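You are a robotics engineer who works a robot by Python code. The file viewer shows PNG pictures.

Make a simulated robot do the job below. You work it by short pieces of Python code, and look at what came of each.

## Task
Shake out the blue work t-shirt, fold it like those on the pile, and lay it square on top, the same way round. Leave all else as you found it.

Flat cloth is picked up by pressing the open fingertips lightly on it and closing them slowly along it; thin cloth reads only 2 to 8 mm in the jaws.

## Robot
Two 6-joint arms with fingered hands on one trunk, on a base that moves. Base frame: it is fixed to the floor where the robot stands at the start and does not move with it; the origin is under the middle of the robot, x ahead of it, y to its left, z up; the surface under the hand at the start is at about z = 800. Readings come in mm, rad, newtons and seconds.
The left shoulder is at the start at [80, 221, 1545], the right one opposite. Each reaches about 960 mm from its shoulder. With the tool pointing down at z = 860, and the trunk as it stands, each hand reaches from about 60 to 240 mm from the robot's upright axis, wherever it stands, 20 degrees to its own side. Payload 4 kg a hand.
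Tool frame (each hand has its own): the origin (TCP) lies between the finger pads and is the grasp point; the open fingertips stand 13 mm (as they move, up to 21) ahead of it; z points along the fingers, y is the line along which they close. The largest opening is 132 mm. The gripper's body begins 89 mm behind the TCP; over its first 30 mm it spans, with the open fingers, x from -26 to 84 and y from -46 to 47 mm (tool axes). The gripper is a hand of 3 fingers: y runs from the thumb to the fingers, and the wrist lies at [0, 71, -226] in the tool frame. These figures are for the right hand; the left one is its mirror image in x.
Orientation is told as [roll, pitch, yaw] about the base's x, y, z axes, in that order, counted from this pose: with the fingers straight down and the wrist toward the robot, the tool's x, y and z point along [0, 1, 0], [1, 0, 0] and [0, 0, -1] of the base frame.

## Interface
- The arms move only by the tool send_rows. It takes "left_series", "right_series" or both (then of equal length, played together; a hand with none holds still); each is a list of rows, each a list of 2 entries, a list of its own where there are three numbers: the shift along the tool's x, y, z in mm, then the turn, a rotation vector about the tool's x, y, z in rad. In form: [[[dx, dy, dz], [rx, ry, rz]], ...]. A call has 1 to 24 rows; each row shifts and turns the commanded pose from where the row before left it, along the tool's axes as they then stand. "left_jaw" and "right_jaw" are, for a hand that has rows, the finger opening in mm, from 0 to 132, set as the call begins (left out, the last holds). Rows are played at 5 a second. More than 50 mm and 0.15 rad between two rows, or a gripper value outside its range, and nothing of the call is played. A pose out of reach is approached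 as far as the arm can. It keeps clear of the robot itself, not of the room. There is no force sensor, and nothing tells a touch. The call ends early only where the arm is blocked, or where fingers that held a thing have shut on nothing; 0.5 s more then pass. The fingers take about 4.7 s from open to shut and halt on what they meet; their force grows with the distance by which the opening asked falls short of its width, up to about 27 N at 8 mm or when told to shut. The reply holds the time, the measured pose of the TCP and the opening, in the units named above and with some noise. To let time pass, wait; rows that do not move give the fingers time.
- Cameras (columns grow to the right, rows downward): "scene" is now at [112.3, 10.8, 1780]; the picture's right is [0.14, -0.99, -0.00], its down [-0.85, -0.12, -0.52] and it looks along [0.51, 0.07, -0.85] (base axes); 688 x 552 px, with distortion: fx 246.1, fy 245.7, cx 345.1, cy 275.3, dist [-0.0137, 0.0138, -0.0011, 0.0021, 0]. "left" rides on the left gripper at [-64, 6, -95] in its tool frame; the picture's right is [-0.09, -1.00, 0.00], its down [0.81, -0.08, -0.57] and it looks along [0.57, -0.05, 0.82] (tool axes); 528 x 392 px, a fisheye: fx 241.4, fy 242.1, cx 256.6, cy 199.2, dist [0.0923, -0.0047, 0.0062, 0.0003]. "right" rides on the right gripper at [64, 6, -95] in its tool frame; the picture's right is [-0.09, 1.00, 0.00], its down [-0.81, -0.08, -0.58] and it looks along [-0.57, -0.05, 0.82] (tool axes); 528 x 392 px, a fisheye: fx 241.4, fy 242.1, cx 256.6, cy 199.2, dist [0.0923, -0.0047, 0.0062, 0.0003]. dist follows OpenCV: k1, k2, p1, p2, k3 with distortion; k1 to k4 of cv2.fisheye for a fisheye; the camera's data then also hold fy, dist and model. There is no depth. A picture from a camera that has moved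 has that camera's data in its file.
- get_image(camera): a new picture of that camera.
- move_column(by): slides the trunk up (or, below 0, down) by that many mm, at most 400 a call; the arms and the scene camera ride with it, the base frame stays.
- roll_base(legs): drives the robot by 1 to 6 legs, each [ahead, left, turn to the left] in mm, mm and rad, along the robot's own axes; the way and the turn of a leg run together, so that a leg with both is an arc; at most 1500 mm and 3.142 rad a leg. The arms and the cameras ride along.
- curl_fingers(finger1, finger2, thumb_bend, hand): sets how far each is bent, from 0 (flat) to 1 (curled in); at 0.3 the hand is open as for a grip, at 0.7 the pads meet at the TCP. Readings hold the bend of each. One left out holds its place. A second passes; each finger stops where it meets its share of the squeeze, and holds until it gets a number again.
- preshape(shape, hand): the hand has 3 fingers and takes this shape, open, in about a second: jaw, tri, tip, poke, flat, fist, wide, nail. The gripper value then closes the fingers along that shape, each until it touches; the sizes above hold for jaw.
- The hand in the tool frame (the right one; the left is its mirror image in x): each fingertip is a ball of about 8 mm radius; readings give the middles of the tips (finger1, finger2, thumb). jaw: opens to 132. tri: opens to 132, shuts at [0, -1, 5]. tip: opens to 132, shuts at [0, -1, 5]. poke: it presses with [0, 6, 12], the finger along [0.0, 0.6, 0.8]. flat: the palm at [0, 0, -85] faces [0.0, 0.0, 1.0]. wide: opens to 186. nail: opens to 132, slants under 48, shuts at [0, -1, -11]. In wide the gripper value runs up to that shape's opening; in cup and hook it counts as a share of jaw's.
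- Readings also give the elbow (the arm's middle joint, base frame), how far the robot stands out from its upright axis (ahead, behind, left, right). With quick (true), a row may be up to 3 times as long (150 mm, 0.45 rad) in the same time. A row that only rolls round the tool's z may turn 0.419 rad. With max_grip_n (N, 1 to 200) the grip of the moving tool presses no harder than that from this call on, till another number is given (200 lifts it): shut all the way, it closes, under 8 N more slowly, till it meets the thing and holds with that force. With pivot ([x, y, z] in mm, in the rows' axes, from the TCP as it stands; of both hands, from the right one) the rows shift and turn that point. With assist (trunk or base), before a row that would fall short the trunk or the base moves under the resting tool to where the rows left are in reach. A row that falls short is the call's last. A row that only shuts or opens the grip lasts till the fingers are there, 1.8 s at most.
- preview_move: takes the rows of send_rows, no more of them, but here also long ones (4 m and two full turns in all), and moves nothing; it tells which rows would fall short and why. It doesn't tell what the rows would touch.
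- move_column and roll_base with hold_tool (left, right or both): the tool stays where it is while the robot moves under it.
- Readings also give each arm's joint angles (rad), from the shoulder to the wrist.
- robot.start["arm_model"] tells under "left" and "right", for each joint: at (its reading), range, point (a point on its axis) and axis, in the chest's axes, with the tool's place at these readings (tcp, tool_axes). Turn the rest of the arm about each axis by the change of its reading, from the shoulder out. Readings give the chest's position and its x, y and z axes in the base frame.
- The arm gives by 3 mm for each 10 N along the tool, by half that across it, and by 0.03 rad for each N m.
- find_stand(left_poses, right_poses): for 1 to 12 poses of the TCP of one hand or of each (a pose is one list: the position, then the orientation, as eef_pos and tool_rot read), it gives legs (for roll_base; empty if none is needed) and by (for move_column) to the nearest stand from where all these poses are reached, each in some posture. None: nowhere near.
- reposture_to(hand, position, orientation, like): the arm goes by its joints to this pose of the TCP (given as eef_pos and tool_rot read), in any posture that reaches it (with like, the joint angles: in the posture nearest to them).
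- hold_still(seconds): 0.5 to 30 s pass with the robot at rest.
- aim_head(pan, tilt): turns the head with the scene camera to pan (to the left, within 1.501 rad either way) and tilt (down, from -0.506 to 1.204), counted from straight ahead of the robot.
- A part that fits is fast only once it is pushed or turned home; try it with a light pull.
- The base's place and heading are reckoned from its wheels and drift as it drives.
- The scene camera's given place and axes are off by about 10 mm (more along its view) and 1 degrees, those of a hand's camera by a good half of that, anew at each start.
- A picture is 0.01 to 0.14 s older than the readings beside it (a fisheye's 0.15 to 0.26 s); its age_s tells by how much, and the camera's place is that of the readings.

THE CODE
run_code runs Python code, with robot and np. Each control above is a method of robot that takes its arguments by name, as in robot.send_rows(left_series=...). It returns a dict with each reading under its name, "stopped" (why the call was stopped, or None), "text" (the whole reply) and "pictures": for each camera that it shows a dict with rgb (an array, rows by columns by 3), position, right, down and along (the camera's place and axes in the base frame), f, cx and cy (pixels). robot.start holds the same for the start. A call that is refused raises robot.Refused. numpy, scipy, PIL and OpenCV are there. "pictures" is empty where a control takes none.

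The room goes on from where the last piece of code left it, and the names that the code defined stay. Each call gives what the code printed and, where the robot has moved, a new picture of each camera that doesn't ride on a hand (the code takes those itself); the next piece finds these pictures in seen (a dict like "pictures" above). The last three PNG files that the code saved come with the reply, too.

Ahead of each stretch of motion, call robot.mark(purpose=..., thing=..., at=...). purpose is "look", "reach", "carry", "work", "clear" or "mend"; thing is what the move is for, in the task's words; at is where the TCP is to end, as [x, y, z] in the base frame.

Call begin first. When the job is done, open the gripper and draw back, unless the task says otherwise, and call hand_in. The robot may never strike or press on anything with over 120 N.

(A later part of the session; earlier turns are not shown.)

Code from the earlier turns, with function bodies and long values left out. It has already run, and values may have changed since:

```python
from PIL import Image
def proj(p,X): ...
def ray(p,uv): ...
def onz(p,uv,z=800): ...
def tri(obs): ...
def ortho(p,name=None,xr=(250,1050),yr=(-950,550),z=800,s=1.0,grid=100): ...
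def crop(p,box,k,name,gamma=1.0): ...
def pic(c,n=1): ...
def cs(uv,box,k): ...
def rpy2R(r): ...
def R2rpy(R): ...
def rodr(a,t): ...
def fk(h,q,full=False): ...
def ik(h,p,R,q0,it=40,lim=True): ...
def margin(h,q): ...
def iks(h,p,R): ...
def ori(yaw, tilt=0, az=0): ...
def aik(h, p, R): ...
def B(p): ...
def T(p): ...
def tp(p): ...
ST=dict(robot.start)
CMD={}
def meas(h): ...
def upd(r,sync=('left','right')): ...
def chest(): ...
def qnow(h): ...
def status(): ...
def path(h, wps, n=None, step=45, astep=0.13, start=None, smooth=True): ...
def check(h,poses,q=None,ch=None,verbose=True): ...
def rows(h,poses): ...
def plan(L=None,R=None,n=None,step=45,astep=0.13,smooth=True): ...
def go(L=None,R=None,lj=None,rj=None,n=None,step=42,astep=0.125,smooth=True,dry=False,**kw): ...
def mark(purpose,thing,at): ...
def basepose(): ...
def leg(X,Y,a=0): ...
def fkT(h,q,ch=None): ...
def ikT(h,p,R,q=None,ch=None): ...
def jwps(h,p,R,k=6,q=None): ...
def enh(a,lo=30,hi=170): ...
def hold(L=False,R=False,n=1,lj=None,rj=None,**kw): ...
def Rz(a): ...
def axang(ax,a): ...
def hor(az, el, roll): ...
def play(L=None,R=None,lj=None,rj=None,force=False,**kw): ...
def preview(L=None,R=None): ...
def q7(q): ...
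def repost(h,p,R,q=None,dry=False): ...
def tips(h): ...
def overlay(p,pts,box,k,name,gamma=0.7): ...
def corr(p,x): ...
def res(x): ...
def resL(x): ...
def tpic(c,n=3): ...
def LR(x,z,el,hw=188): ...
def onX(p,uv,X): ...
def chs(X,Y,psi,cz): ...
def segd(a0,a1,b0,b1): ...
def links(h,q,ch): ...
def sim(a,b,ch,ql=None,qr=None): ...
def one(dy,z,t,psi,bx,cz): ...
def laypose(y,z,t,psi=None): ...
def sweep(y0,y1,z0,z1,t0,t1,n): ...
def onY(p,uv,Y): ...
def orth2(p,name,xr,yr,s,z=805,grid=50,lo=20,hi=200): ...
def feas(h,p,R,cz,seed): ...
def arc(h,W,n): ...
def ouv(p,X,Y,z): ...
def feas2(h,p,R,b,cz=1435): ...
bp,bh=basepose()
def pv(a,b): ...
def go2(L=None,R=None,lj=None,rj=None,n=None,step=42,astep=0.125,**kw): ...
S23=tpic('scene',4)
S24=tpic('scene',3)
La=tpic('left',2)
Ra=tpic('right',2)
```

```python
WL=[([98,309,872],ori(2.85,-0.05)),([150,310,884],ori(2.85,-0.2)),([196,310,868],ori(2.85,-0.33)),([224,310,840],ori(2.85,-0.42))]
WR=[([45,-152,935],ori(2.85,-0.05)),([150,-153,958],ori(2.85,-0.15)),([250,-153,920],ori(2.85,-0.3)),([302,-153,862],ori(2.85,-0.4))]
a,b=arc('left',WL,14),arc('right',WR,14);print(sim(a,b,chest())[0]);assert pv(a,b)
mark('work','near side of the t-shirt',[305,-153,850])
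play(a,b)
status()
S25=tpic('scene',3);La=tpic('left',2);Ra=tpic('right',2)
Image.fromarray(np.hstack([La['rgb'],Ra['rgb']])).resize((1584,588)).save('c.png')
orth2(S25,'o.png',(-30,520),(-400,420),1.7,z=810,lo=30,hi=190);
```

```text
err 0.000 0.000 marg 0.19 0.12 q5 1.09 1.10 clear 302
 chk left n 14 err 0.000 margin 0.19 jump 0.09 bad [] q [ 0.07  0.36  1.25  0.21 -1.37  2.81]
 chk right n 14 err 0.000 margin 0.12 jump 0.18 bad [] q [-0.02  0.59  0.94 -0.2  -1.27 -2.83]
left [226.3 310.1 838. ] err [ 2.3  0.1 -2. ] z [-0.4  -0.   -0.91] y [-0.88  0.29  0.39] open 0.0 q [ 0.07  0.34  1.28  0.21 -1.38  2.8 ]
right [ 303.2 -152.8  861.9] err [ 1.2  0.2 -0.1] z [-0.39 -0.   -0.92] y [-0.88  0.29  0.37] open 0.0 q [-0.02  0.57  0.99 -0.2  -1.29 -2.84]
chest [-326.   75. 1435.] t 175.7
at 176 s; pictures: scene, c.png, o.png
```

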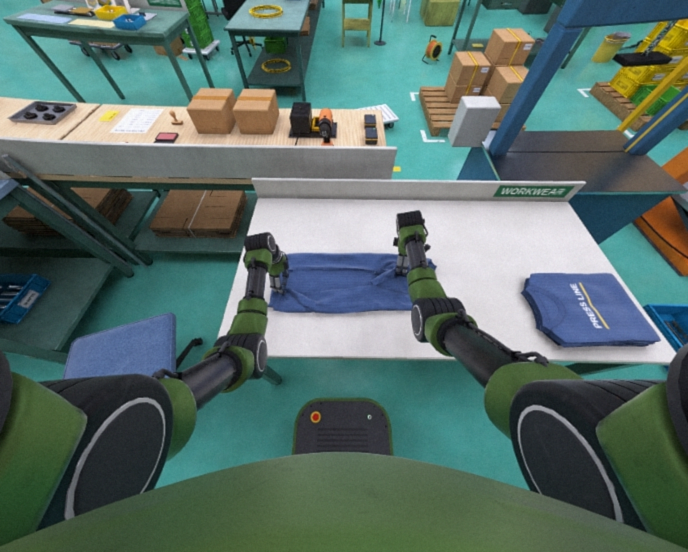

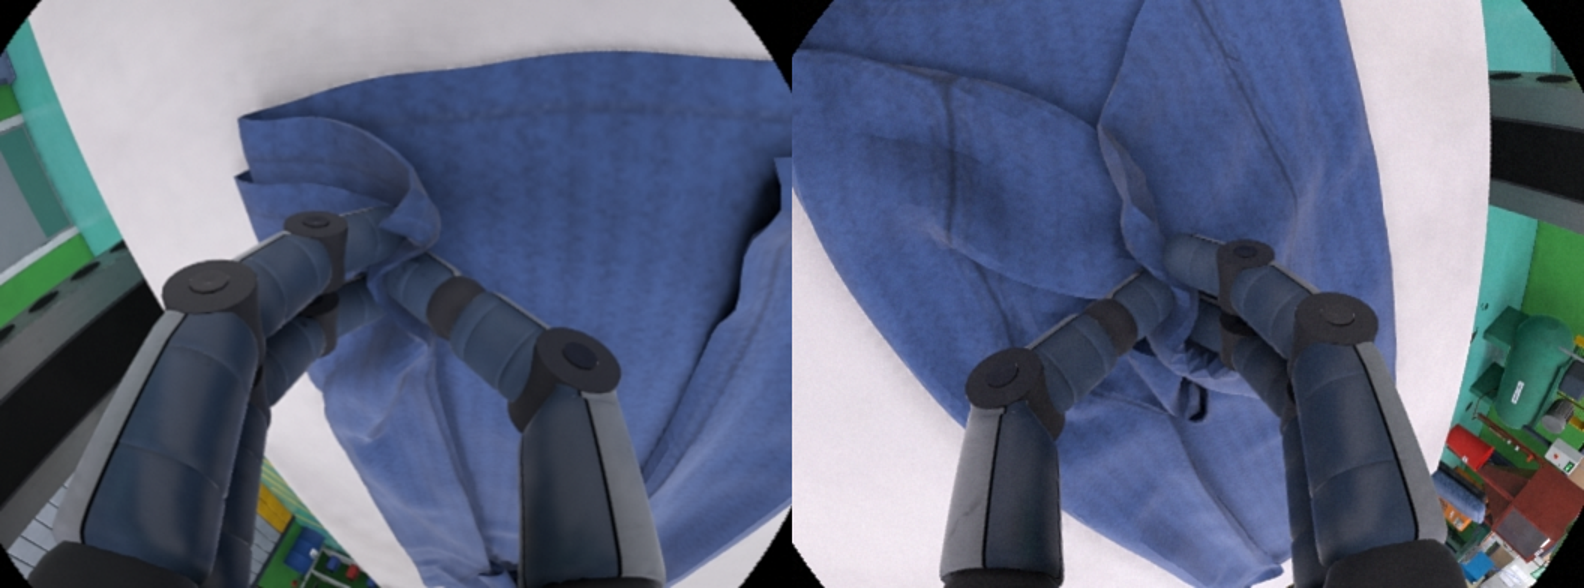

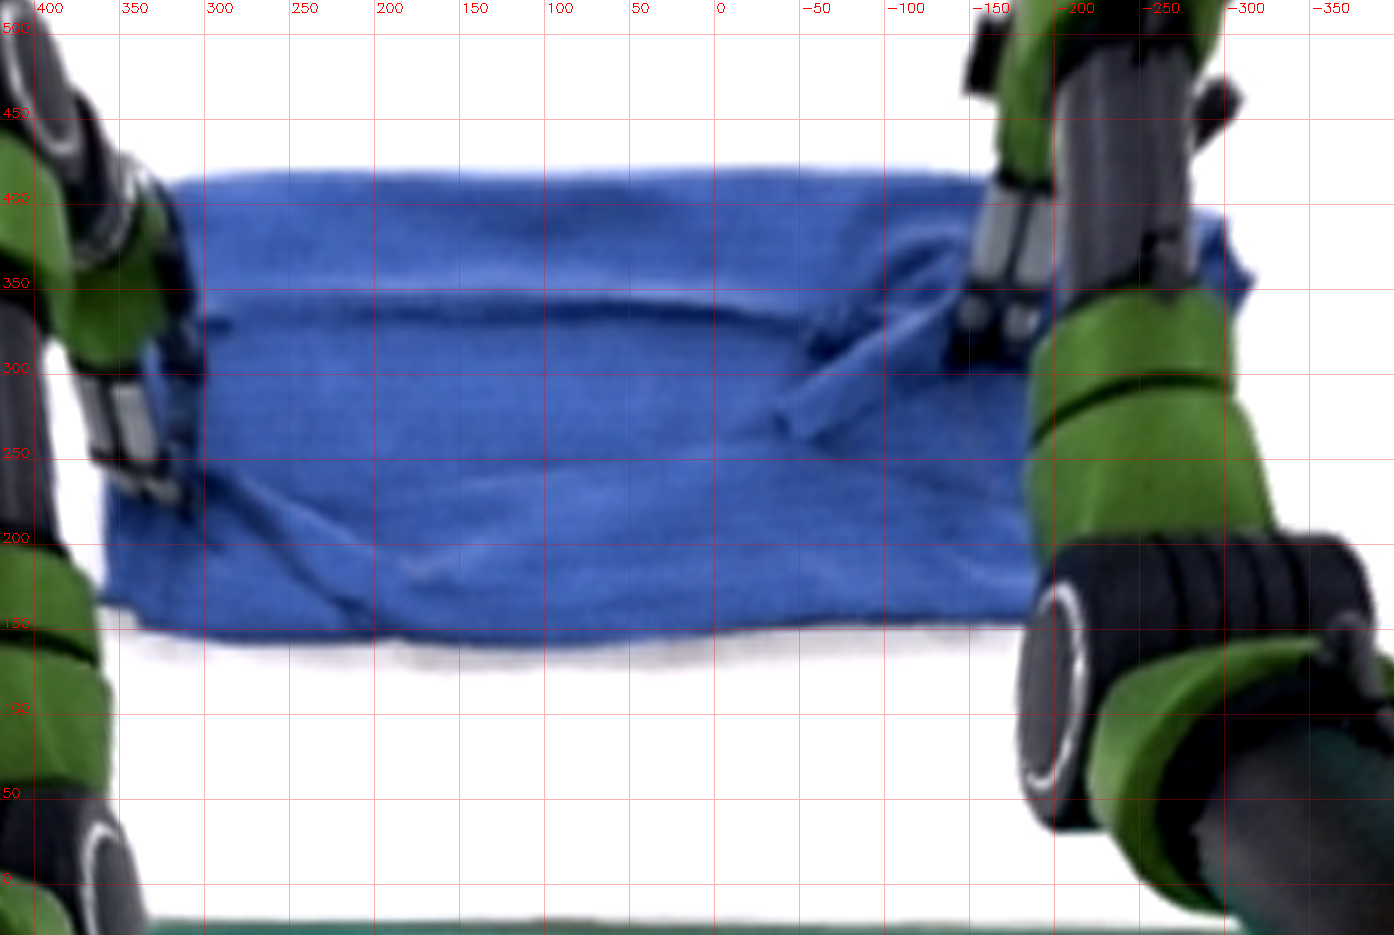

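```python
go2(L=[([238,320,834],None)],R=[([305,-155,850],None)],n=3)
S25=tpic('scene',3);La=tpic('left',4)
orth2(La,'l.png',(100,450),(-50,400),3,z=810)
orth2(S25,'o.png',(-30,520),(-400,420),1.7,z=810,lo=30,hi=190);
```

```text
err 0.000 0.000 marg 0.20 0.17 q5 1.34 1.23 clear 302
 chk left n 3 err 0.000 margin 0.20 jump 0.04 bad [] q [ 0.08  0.4   1.18  0.21 -1.34  2.78]
 chk right n 3 err 0.000 margin 0.17 jump 0.05 bad [] q [-0.02  0.6   0.89 -0.2  -1.23 -2.83]
at 178 s; pictures: scene, l.png, o.png
```

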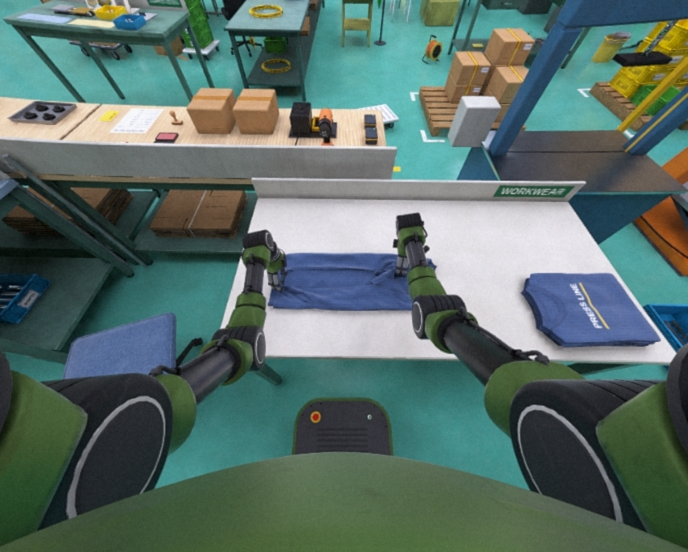

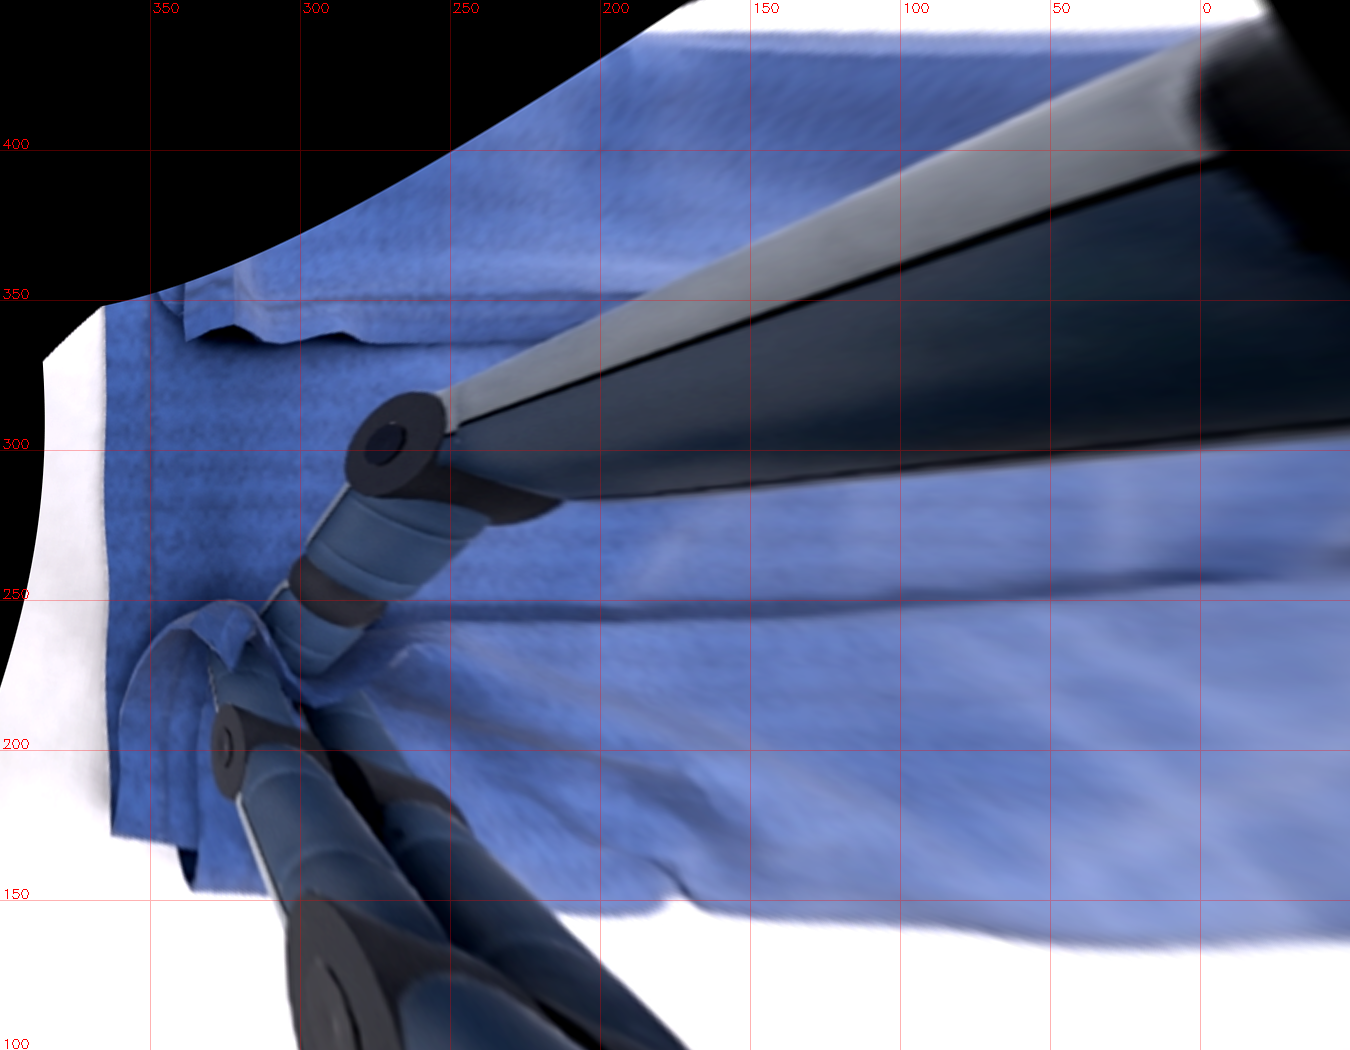

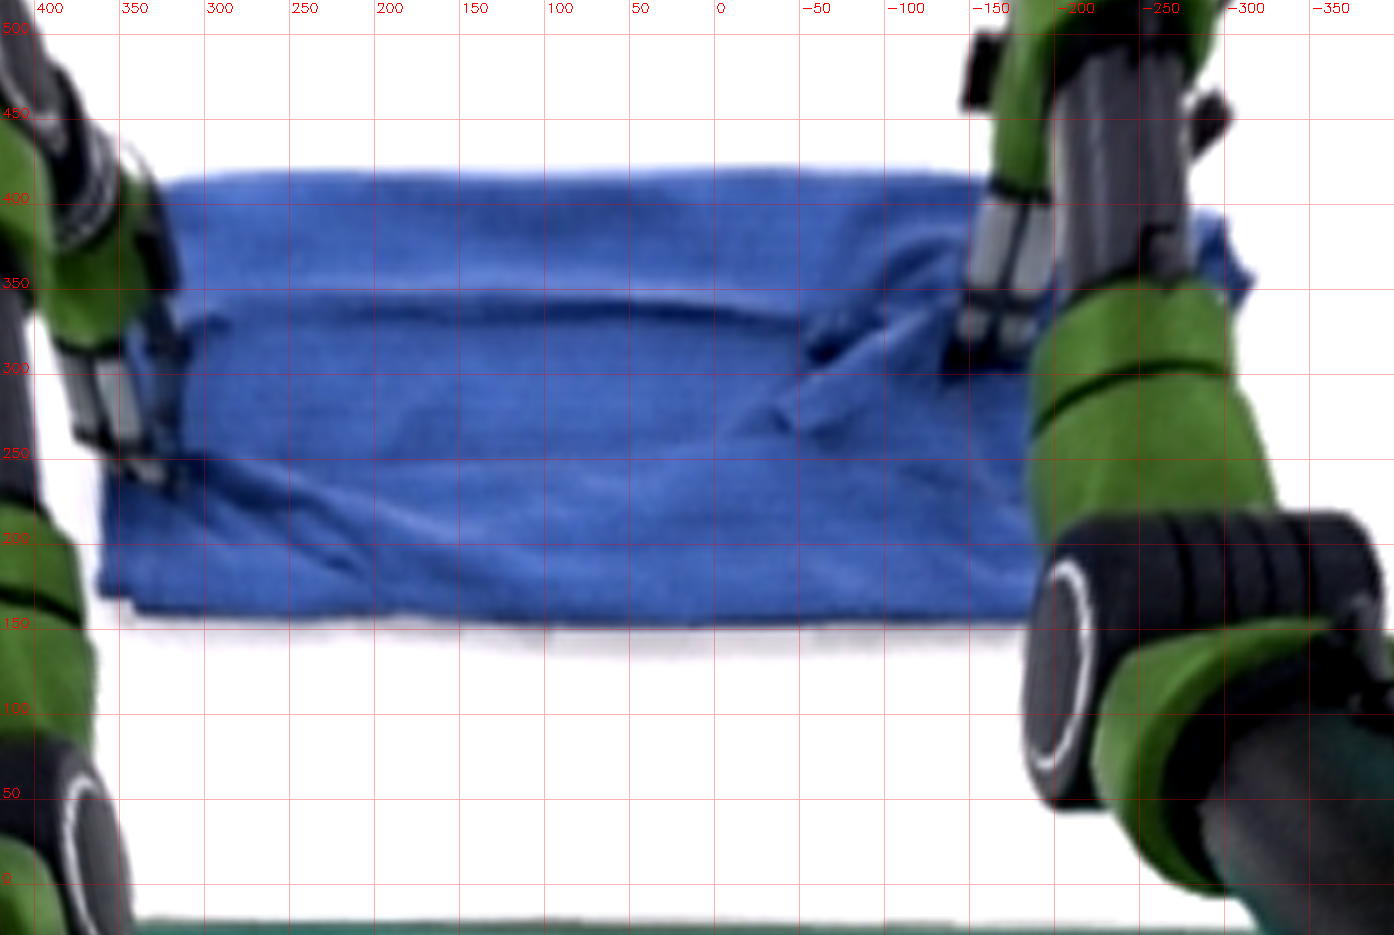

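```python
mark('clear','near side of the t-shirt',[300,-160,930])
hold(L=True,R=True,n=1,lj=30,rj=30)
go2(L=[([247,321,853],None),([258,325,920],ori(2.8,-0.15))],R=[([314,-156,870],None),([315,-165,935],ori(2.8,-0.15))],step=28)
status()
S26=tpic('scene',4);La=tpic('left',4);Ra=tpic('right',4)
Image.fromarray(np.hstack([La['rgb'],Ra['rgb']])).resize((1584,588)).save('c.png')
orth2(S26,'o.png',(-30,520),(-400,420),1.7,z=810,lo=30,hi=190);
```

```text
chk left n 1 err 0.000 margin 0.22 jump 0.03 bad [] q [ 0.08  0.4   1.18  0.21 -1.34  2.78]
 chk right n 1 err 0.000 margin 0.17 jump 0.03 bad [] q [-0.02  0.6   0.89 -0.2  -1.23 -2.83]
err 0.000 0.000 marg 0.21 0.17 q5 1.36 1.25 clear 302
 chk left n 5 err 0.000 margin 0.21 jump 0.12 bad [] q [ 0.11  0.29  1.59  0.28 -1.39  2.73]
 chk right n 5 err 0.000 margin 0.17 jump 0.17 bad [] q [-0.01  0.44  1.4  -0.23 -1.33 -2.81]
left [259.9 325.4 919.5] err [ 1.9  0.4 -0.5] z [-0.15  0.   -0.99] y [-0.93  0.33  0.14] open 31.7 q [ 0.11  0.28  1.6   0.27 -1.39  2.72]
right [ 316.4 -164.2  934. ] err [ 1.4  0.8 -1. ] z [-0.15  0.   -0.99] y [-0.93  0.33  0.14] open 30.7 q [-0.01  0.43  1.42 -0.23 -1.34 -2.81]
chest [-326.   75. 1435.] t 180.9
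at 181 s; pictures: scene, c.png, o.png
```

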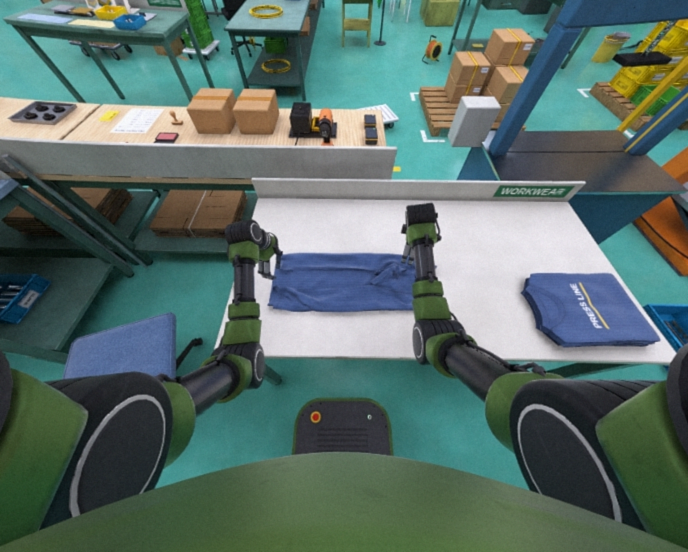

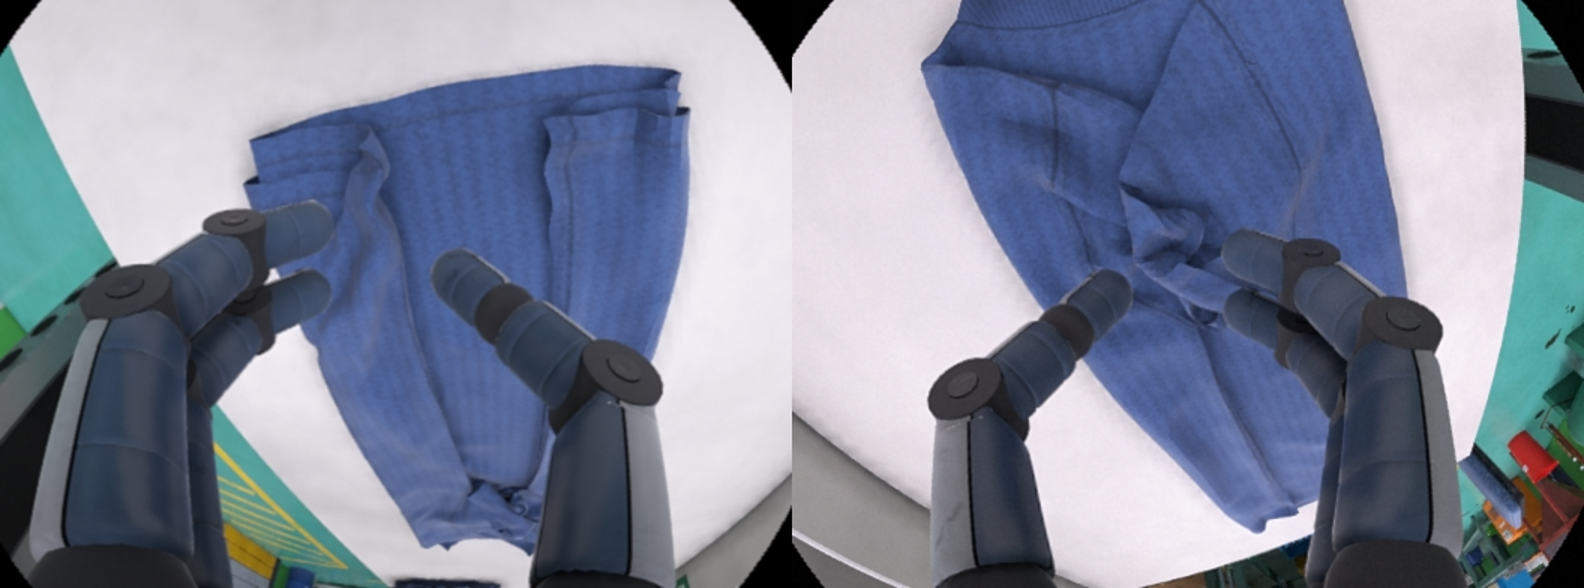

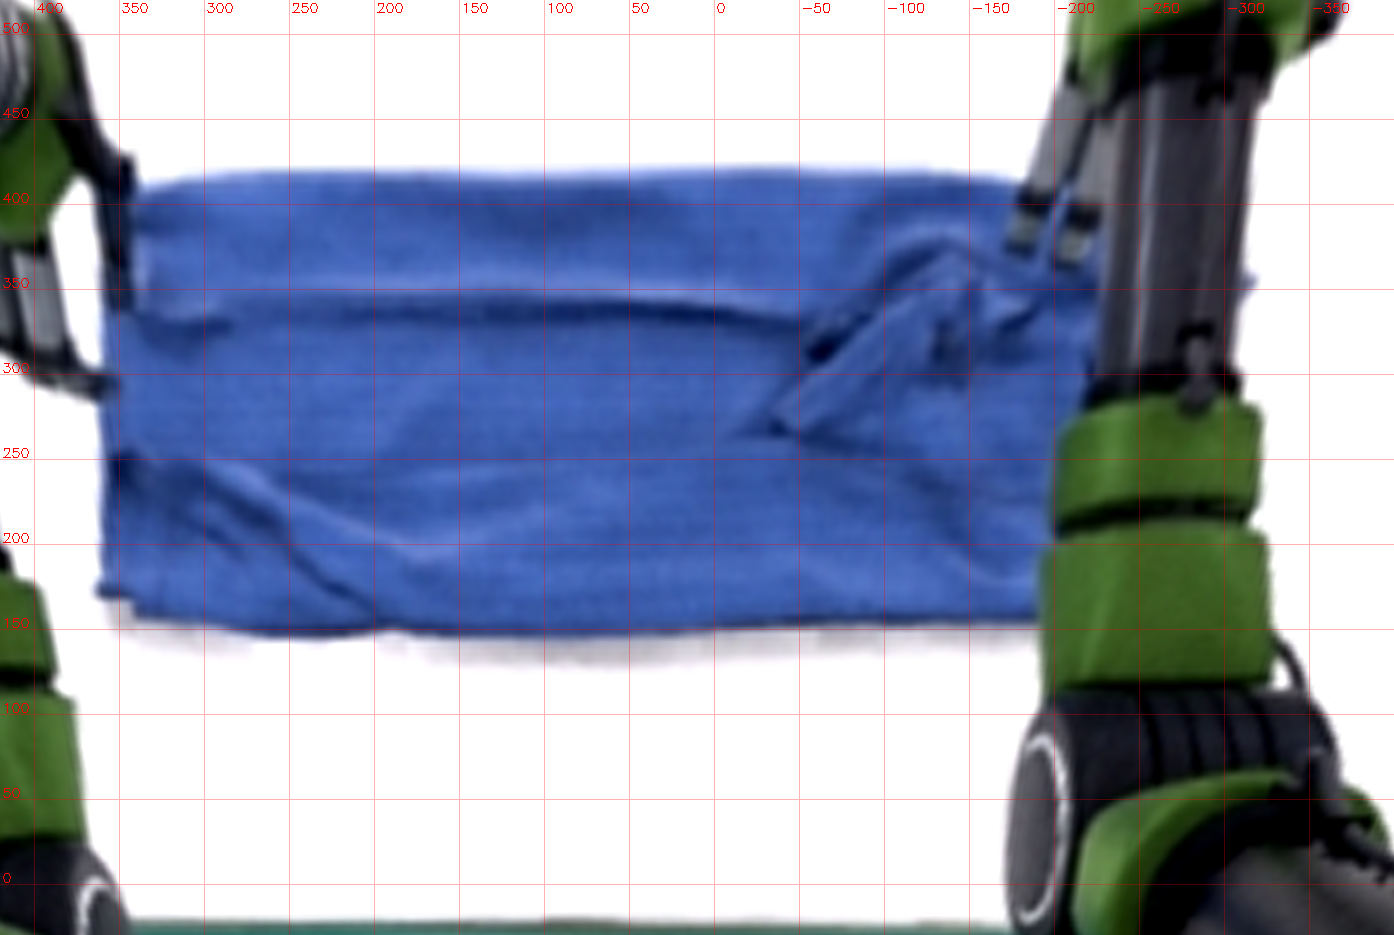

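```python
def foldpose(y,z,tilt,xl=190,xr=380,yl=1.7,yr=-1.45):
    # tilt>0: fingers lean toward +Y
    return (np.array([xl,y,z],float),ori(yl,tilt,np.pi/2)),(np.array([xr,y,z],float),ori(yr,tilt,np.pi/2))
def test(dy,z,tilt,psi,bx,cz=1435,**k):
    l,r=foldpose(dy,z,tilt,**k);ch=chs(bx,0,psi,cz);c,A=ch
    ql,e1=ik('left',A.T@(l[0]-c),A.T@l[1],[0,0.2,1.5,.6,-1.5,1.6],80);qr,e2=ik('right',A.T@(r[0]-c),A.T@r[1],[0,0.4,1.2,.6,-1.5,1.6],80)
    if e1>2e-3 or e2>2e-3: return ' %s%s '%('L' if e1>2e-3 else '-','R' if e2>2e-3 else '-')
    return '%4s'%sim([l],[r],ch,ql,qr)[0].split()[-1]
DY=list(range(-150,500,50));print('            ',' '.join('%4d'%d for d in DY))
for psi,bx in [(0,-200),(0,-260),(0.4,-230),(0.4,-280)]:
    print(psi,bx)
    for z,t in [(815,0),(960,0),(1100,0),(1100,0.4),(960,0.5),(840,0.5),(880,-0.6)]:
        print('  %4d %4.1f '%(z,t),' '.join(test(d,z,t,psi,bx) for d in DY))
```

```text
-150 -100  -50    0   50  100  150  200  250  300  350  400  450
0 -200
   815  0.0    34   49   57   57   57   57   57  -R   -R   -R   -R   -R   -R 
   960  0.0   -12    7   24   42   57   57   57   57  L-   LR   LR   LR   LR 
  1100  0.0   -R   -R   -R    20  L-   L-   L-   L-   L-   L-   LR   LR   LR 
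  1100  0.4   LR   L-   L-   L-   L-   L-   L-   L-   L-   L-   L-   L-   LR 
   960  0.5   -26   -5   16   35   52   57   57   57   57   57  L-   LR   LR 
   840  0.5   -26   -6   14   34   53   57   57   57  -R   -R   -R   -R   -R 
   880 -0.6    38   49   57   57   57   57  -R   -R   LR   LR   LR   LR   LR 
0 -260
   815  0.0    45   57   57   57   57  -R   -R   -R   -R   -R   -R   -R   -R 
   960  0.0    -0   16   33   47   57   57   57   57  LR   LR   LR   LR   LR 
  1100  0.0   -R   -R     1   18  L-   L-   L-   L-   L-   LR   LR   LR   LR 
  1100  0.4   -24  L-   L-   L-   L-   L-   L-   L-   L-   L-   LR   LR   LR 
   960  0.5   -21   -2   16   34   49   57   57   57   57  -R   LR   LR   LR 
   840  0.5     1    6   20   37   56  -R   -R   -R   -R   -R   -R   -R   -R 
   880 -0.6    55   57   57   57  -R   -R   -R   -R   -R   LR   LR   LR   LR 
0.4 -230
   815  0.0     8   28   45   57   57   57   57   57   57  -R   -R   -R   -R 
   960  0.0   -R   -17    2   22   41   57   57   57   57  L-   L-   LR   LR 
  1100  0.0   -R   -R   -R   -R   -R   L-   L-   L-   L-   L-   L-   L-   LR 
  1100  0.4   -R   -R   L-   L-   L-   L-   L-   L-   L-   L-   L-   L-   L- 
   960  0.5   -R   -30   -8   15   37   55   57   57   57   57   57   57   57
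   840  0.5   -54  -29   -7   16   38   57   57   57   57   57   57  -R   -R 
   880 -0.6    18   29   41   53   57   57   57   57  -R   -R   LR   LR   LR 
0.4 -280
   815  0.0    16   35   49   57   57   57   57   57  -R   -R   -R   -R   -R 
   960  0.0   -28  -11    7   25   42   57   57   57   57   57  -R   LR   LR 
  1100  0.0   -R   -R   -R   -R    20   37  L-   L-   L-   L-   L-   LR   LR 
  1100  0.4   -R   -R    -4  L-   L-   L-   L-   L-   L-   L-   L-   L-   L- 
   960  0.5   -45  -26   -5   16   35   52   57   57   57   57   57   57  -R 
   840  0.5   L-   -25   -6   14   34   53   57   57   57  -R   -R   -R   -R 
   880 -0.6    28   38   49   57   57   57   57  -R   -R   -R   -R   -R   LR
at 181 s; pictures: none, as the robot has not moved
```

```python
def foldpose(y,z,tilt,fl=0,fr=0,xl=190,xr=380,yl=1.7,yr=-1.45):
    return (np.array([xl,y,z],float),axang([1,0,0],tilt)@ori(yl,fl)),(np.array([xr,y,z],float),axang([1,0,0],tilt)@ori(yr,fr))
print(foldpose(0,0,0.5)[0][1][:,2])
print('                      ',' '.join('%4d'%d for d in DY))
for psi,bx,cz in [(0.3,-215,1435),(0.3,-215,1480),(0,-200,1435)]:
    print(psi,bx,cz)
    for z,t,fl,fr in [(815,0,0,0),(960,0.1,0.25,0.15),(1100,0.2,0.55,0.35),(960,0.4,0.25,.15),(840,0.5,0,0)]:
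        print('  %4d %4.1f %4.2f %4.2f '%(z,t,fl,fr),' '.join(test(d,z,t,psi,bx,cz,fl=fl,fr=fr) for d in DY))
print('pile')
for psi,bx,cz in [(0.3,-280,1545),(0,-280,1545),(0.3,-330,1520)]:
    print(psi,bx,cz)
    for z,t,fl,fr in [(1220,0,0.6,0.4),(1050,-0.3,0.3,.2),(890,-0.6,0,0)]:
        print('  %4d %4.1f %4.2f %4.2f '%(z,t,fl,fr),' '.join(test(d,z,t,psi,bx,cz,fl=fl,fr=fr,xl=70,xr=265) for d in DY))
```

```text
[ 0.          0.47942554 -0.87758256]
                       -150 -100  -50    0   50  100  150  200  250  300  350  400  450
0.3 -215 1435
   815  0.0 0.00 0.00    15   34   50   57   57   57   57   57   57  -R   -R   -R   -R 
   960  0.1 0.25 0.15   -35  -13    8   30   47   64   65   65   65   65   65   65  LR 
  1100  0.2 0.55 0.35   -35  -16    4   23   39   54   68   73   73   73  L-   L-   L- 
   960  0.4 0.25 0.15   -43  -20    4   28   48   65   65   65   65   65   65   65   65
   840  0.5 0.00 0.00   -47  -22    0   23   45   57   57   57   57   57  -R   -R   -R 
0.3 -215 1480
   815  0.0 0.00 0.00    26   47   57   57   57   57   57   57  -R   -R   -R   -R   -R 
   960  0.1 0.25 0.15   -23   -2   21   40   57   65   65   65   65   65   65   65  -R 
  1100  0.2 0.55 0.35   -47  -23    1   22   40   57   71   73   73   73   73   73  L- 
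   960  0.4 0.25 0.15   -39  -17    8   33   53   65   65   65   65   65   65   65  -R 
   840  0.5 0.00 0.00   -39  -20    0   21   43   57   57   57   57  -R   -R   -R   -R 
0 -200 1435
   815  0.0 0.00 0.00    34   49   57   57   57   57   57  -R   -R   -R   -R   -R   -R 
   960  0.1 0.25 0.15   -15    5   24   41   57   65   65   65   65   65  LR   LR   LR 
  1100  0.2 0.55 0.35   -25   -5   14   30  L-   L-   L-   L-   L-   L-   L-   L-   L- 
   960  0.4 0.25 0.15   -23   -1   21   41   58   65   65   65   65   65   65  -R   LR 
   840  0.5 0.00 0.00   -26   -6   14   34   53   57   57   57  -R   -R   -R   -R   -R 
pile
0.3 -280 1545
  1220  0.0 0.60 0.40   -R   -R     7   24  L-   L-   L-   L-   L-    77  L-   L-   L- 
  1050 -0.3 0.30 0.20   -23   -4   17   36   52   67   70   70   70   70  L-   LR   LR 
   890 -0.6 0.00 0.00    62   62   62   62   62   62   62  -R   -R   -R   LR   LR   LR 
0 -280 1545
  1220  0.0 0.60 0.40   -26   -8   11  L-   L-   L-   L-   L-   L-   L-   L-   L-   LR 
  1050 -0.3 0.30 0.20    -8    9   28   43   58   70   70   70   70  LR   LR   LR   LR 
   890 -0.6 0.00 0.00    62   62   62   62  -R   -R   -R   -R   LR   LR   LR   LR   LR 
0.3 -330 1520
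  1220  0.0 0.60 0.40   -R   -R     5   19   32   45   57   68   77   77  L-   L-   L- 
  1050 -0.3 0.30 0.20   -31  -14    6   25   41   56   70   70   70   70   70  LR   LR 
   890 -0.6 0.00 0.00    60   62   62   62   62   62  -R   -R   -R   -R   -R   -R   LR
at 181 s; pictures: none, as the robot has not moved
```

```python
mark('reach','hem of the t-shirt',[285,343,815])
r=upd(robot.roll_base(legs=[leg(-210,100,0.3)]));bp,bh=basepose();print(bp,bh);status()
l,r_=foldpose(343,890,0,xl=184,xr=384)
p0=CMD['right'][0]
WR=[(p0+(r_[0]-p0)*t+[0,0,30*np.sin(np.pi*t)],ori(3.1+(-1.45-3.1)*t,tl,0.4)) for t,tl in [(0.2,0.25),(0.4,0.55),(0.6,0.7),(0.8,0.55),(1,0)]]
a,b=plan([l],WR,step=42,astep=0.24);print(len(a),sim(a,b,chest()))
```

```text
[-213.22575867   99.33532495] 0.2964
left [284.4 510.2 918.7] err [0. 0. 0.] z [-0.14 -0.04 -0.99] y [-0.99  0.05  0.14] open 31.7 q [ 0.11  0.28  1.6   0.27 -1.39  2.73]
right [480.8  58.4 933.6] err [0. 0. 0.] z [-0.14 -0.04 -0.99] y [-0.99  0.05  0.14] open 30.7 q [-0.01  0.44  1.42 -0.23 -1.34 -2.81]
chest [-204.  101. 1435.] t 182.8
23 ('err 0.000 0.000 marg 0.18 0.07 q5 1.39 1.25 clear 57', {'left': array([-0.08647118,  0.00817415,  1.83516113,  0.72413255, -1.82966305,
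        1.68818651]), 'right': array([-0.36882445,  0.59908547,  0.99196963,  0.61883032, -1.24751161,
        2.01709846])})
at 183 s; pictures: scene
```

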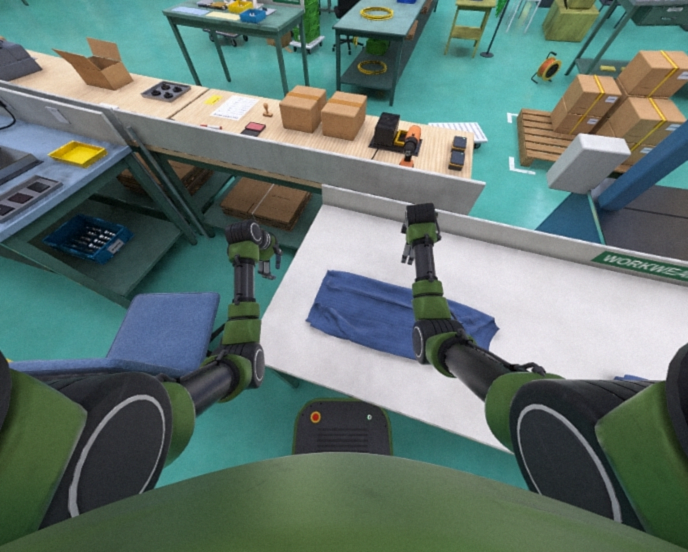

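```python
S27a=tpic('scene',3)
t=robot.preview_move(left_series=rows('left',a),right_series=rows('right',b))['text'];print(t[:300])
assert t.startswith('every row')
play(a,b,lj=56,rj=56,quick=True)
status()
S27=tpic('scene',4);La=tpic('left',4);Ra=tpic('right',4)
orth2(La,'l.png',(120,450),(200,420),3.3)
orth2(Ra,'r.png',(120,450),(200,420),3.3)
orth2(S27,'o.png',(-60,520),(-400,580),1.4,z=810,lo=30,hi=190);
```

```text
every row is in reach
left fingertips at the last pose, as now bent (base frame): [[427.0, 331.0, 885.0], [404.0, 323.0, 885.0], [430.0, 282.0, 886.0]]
right fingertips at the last pose, as now bent (base frame): [[637.0, 324.0, 886.0], [614.0, 317.0, 886.0], [611.0, 365.0, 887.0]]
 chk left n 23 err 0.000 margin 0.18 jump 0.05 bad [] q [-0.09  0.01  1.84  0.72 -1.83  1.69]
 chk right n 23 err 0.000 margin 0.07 jump 0.25 bad [] q [-0.37  0.6   0.99  0.62 -1.25  2.02]
left [183.  342.1 891. ] err [-1.  -0.9  1. ] z [-0. -0. -1.] y [-0.13  0.99 -0.  ] open 56.2 q [-0.09  0.    1.85  0.72 -1.83  1.69]
right [382.9 342.5 890.6] err [-1.1 -0.5  0.6] z [ 0. -0. -1.] y [ 0.12 -0.99  0.  ] open 55.8 q [-0.37  0.59  1.02  0.61 -1.26  2.03]
chest [-206.  100. 1435.] t 188.4
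at 188 s; pictures: scene, l.png, r.png, o.png
```

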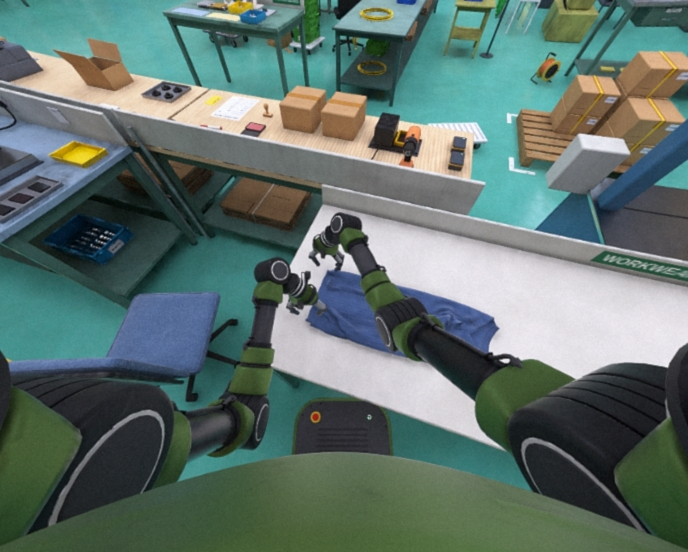

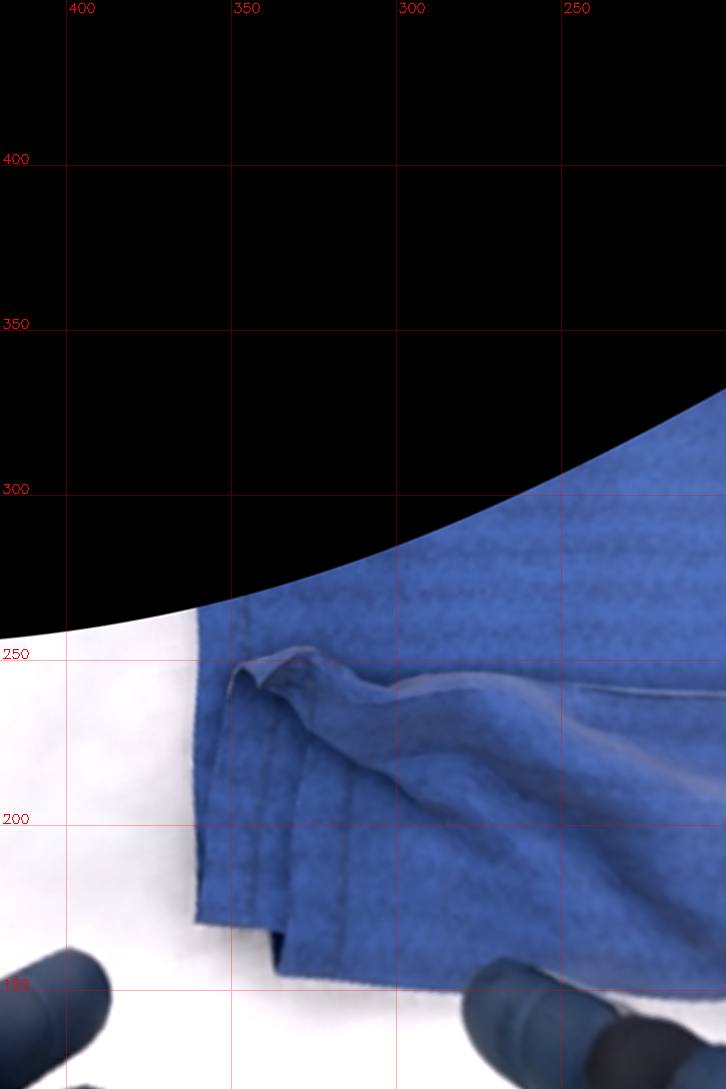

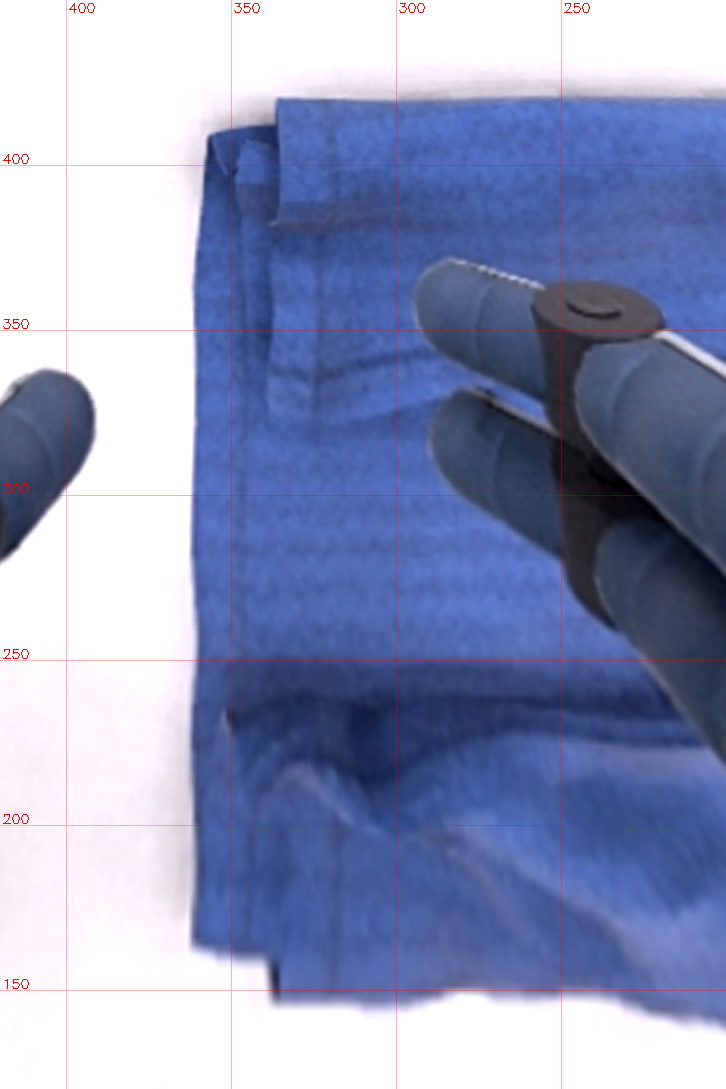

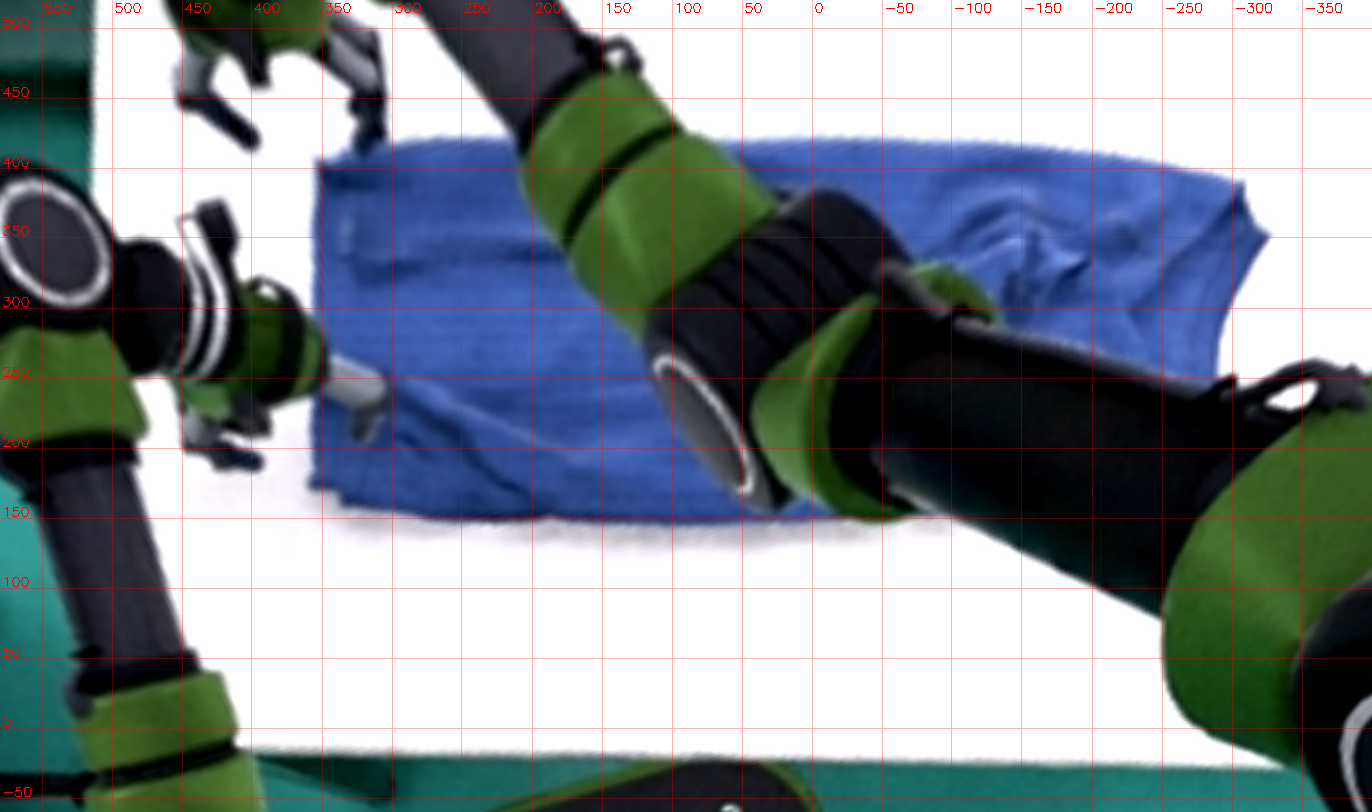

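```python
go2(L=[([191,341,840],None),([191,341,813.5],None)],R=[([384,341,840],None),([384,341,813.5],None)],step=20)
status()
a,b=plan([([194,321,813.5],None)],[([381,321,813.5],None)],n=9,smooth=False)
play(a,b,lj=0,rj=0)
status()
if ST['left_opening']>3 or ST['right_opening']>3: hold(L=True,R=True,n=1,lj=0,rj=0)
mark('work','hem of the t-shirt',[288,-245,840])
go2(L=[([194,314,835],None),([193,292,870],None)],R=[([381,314,835],None),([383,292,870],None)],step=22)
S28=tpic('scene',3);La=tpic('left',2);Ra=tpic('right',2)
Image.fromarray(np.hstack([La['rgb'],Ra['rgb']])).resize((1584,588)).save('c.png')
crop(S28,(270,220,520,400),5,'o.png',0.8)
```

```text
err 0.000 0.000 marg 0.20 0.56 q5 1.65 1.01 clear 60
 chk left n 5 err 0.000 margin 0.20 jump 0.06 bad [] q [-0.09  0.02  1.6   0.7  -1.65  1.55]
 chk right n 5 err 0.000 margin 0.56 jump 0.11 bad [] q [-0.37  0.69  0.6   0.71 -1.01  1.81]
left [190.8 339.7 816.5] err [-0.2 -1.3  3. ] z [ 0.   -0.01 -1.  ] y [-0.13  0.99 -0.01] open 55.5 q [-0.09  0.01  1.62  0.71 -1.66  1.55]
right [383.8 341.1 817.7] err [-0.2  0.1  4.2] z [ 0.01 -0.   -1.  ] y [ 0.12 -0.99  0.  ] open 56.3 q [-0.37  0.66  0.67  0.68 -1.04  1.85]
chest [-208.  100. 1435.] t 190.3
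 chk left n 9 err 0.000 margin 0.36 jump 0.03 bad [] q [-0.15  0.02  1.59  0.7  -1.62  1.58]
 chk right n 9 err 0.000 margin 0.56 jump 0.08 bad [] q [-0.34  0.62  0.72  0.69 -1.07  1.83]
left [193.5 319.6 817.7] err [-0.5 -1.4  4.2] z [ 0. -0. -1.] y [-0.13  0.99 -0.  ] open 4.4 q [-0.15  0.01  1.62  0.7  -1.63  1.59]
right [381.6 320.7 818.2] err [ 0.6 -0.3  4.7] z [ 0.  0. -1.] y [ 0.12 -0.99 -0.  ] open 0.0 q [-0.34  0.58  0.8   0.68 -1.1   1.86]
chest [-208.   99. 1435.] t 192.8
 chk left n 1 err 0.000 margin 0.39 jump 0.03 bad [] q [-0.14  0.02  1.59  0.7  -1.62  1.58]
 chk right n 1 err 0.000 margin 0.69 jump 0.08 bad [] q [-0.34  0.62  0.72  0.69 -1.07  1.83]
err 0.000 0.000 marg 0.31 0.72 q5 1.64 1.12 clear 54
 chk left n 4 err 0.000 margin 0.31 jump 0.06 bad [] q [-0.22  0.01  1.77  0.7  -1.7   1.75]
 chk right n 4 err 0.000 margin 0.72 jump 0.12 bad [] q [-0.3   0.51  1.08  0.64 -1.29  1.96]
at 195 s; pictures: scene, c.png, o.png
```

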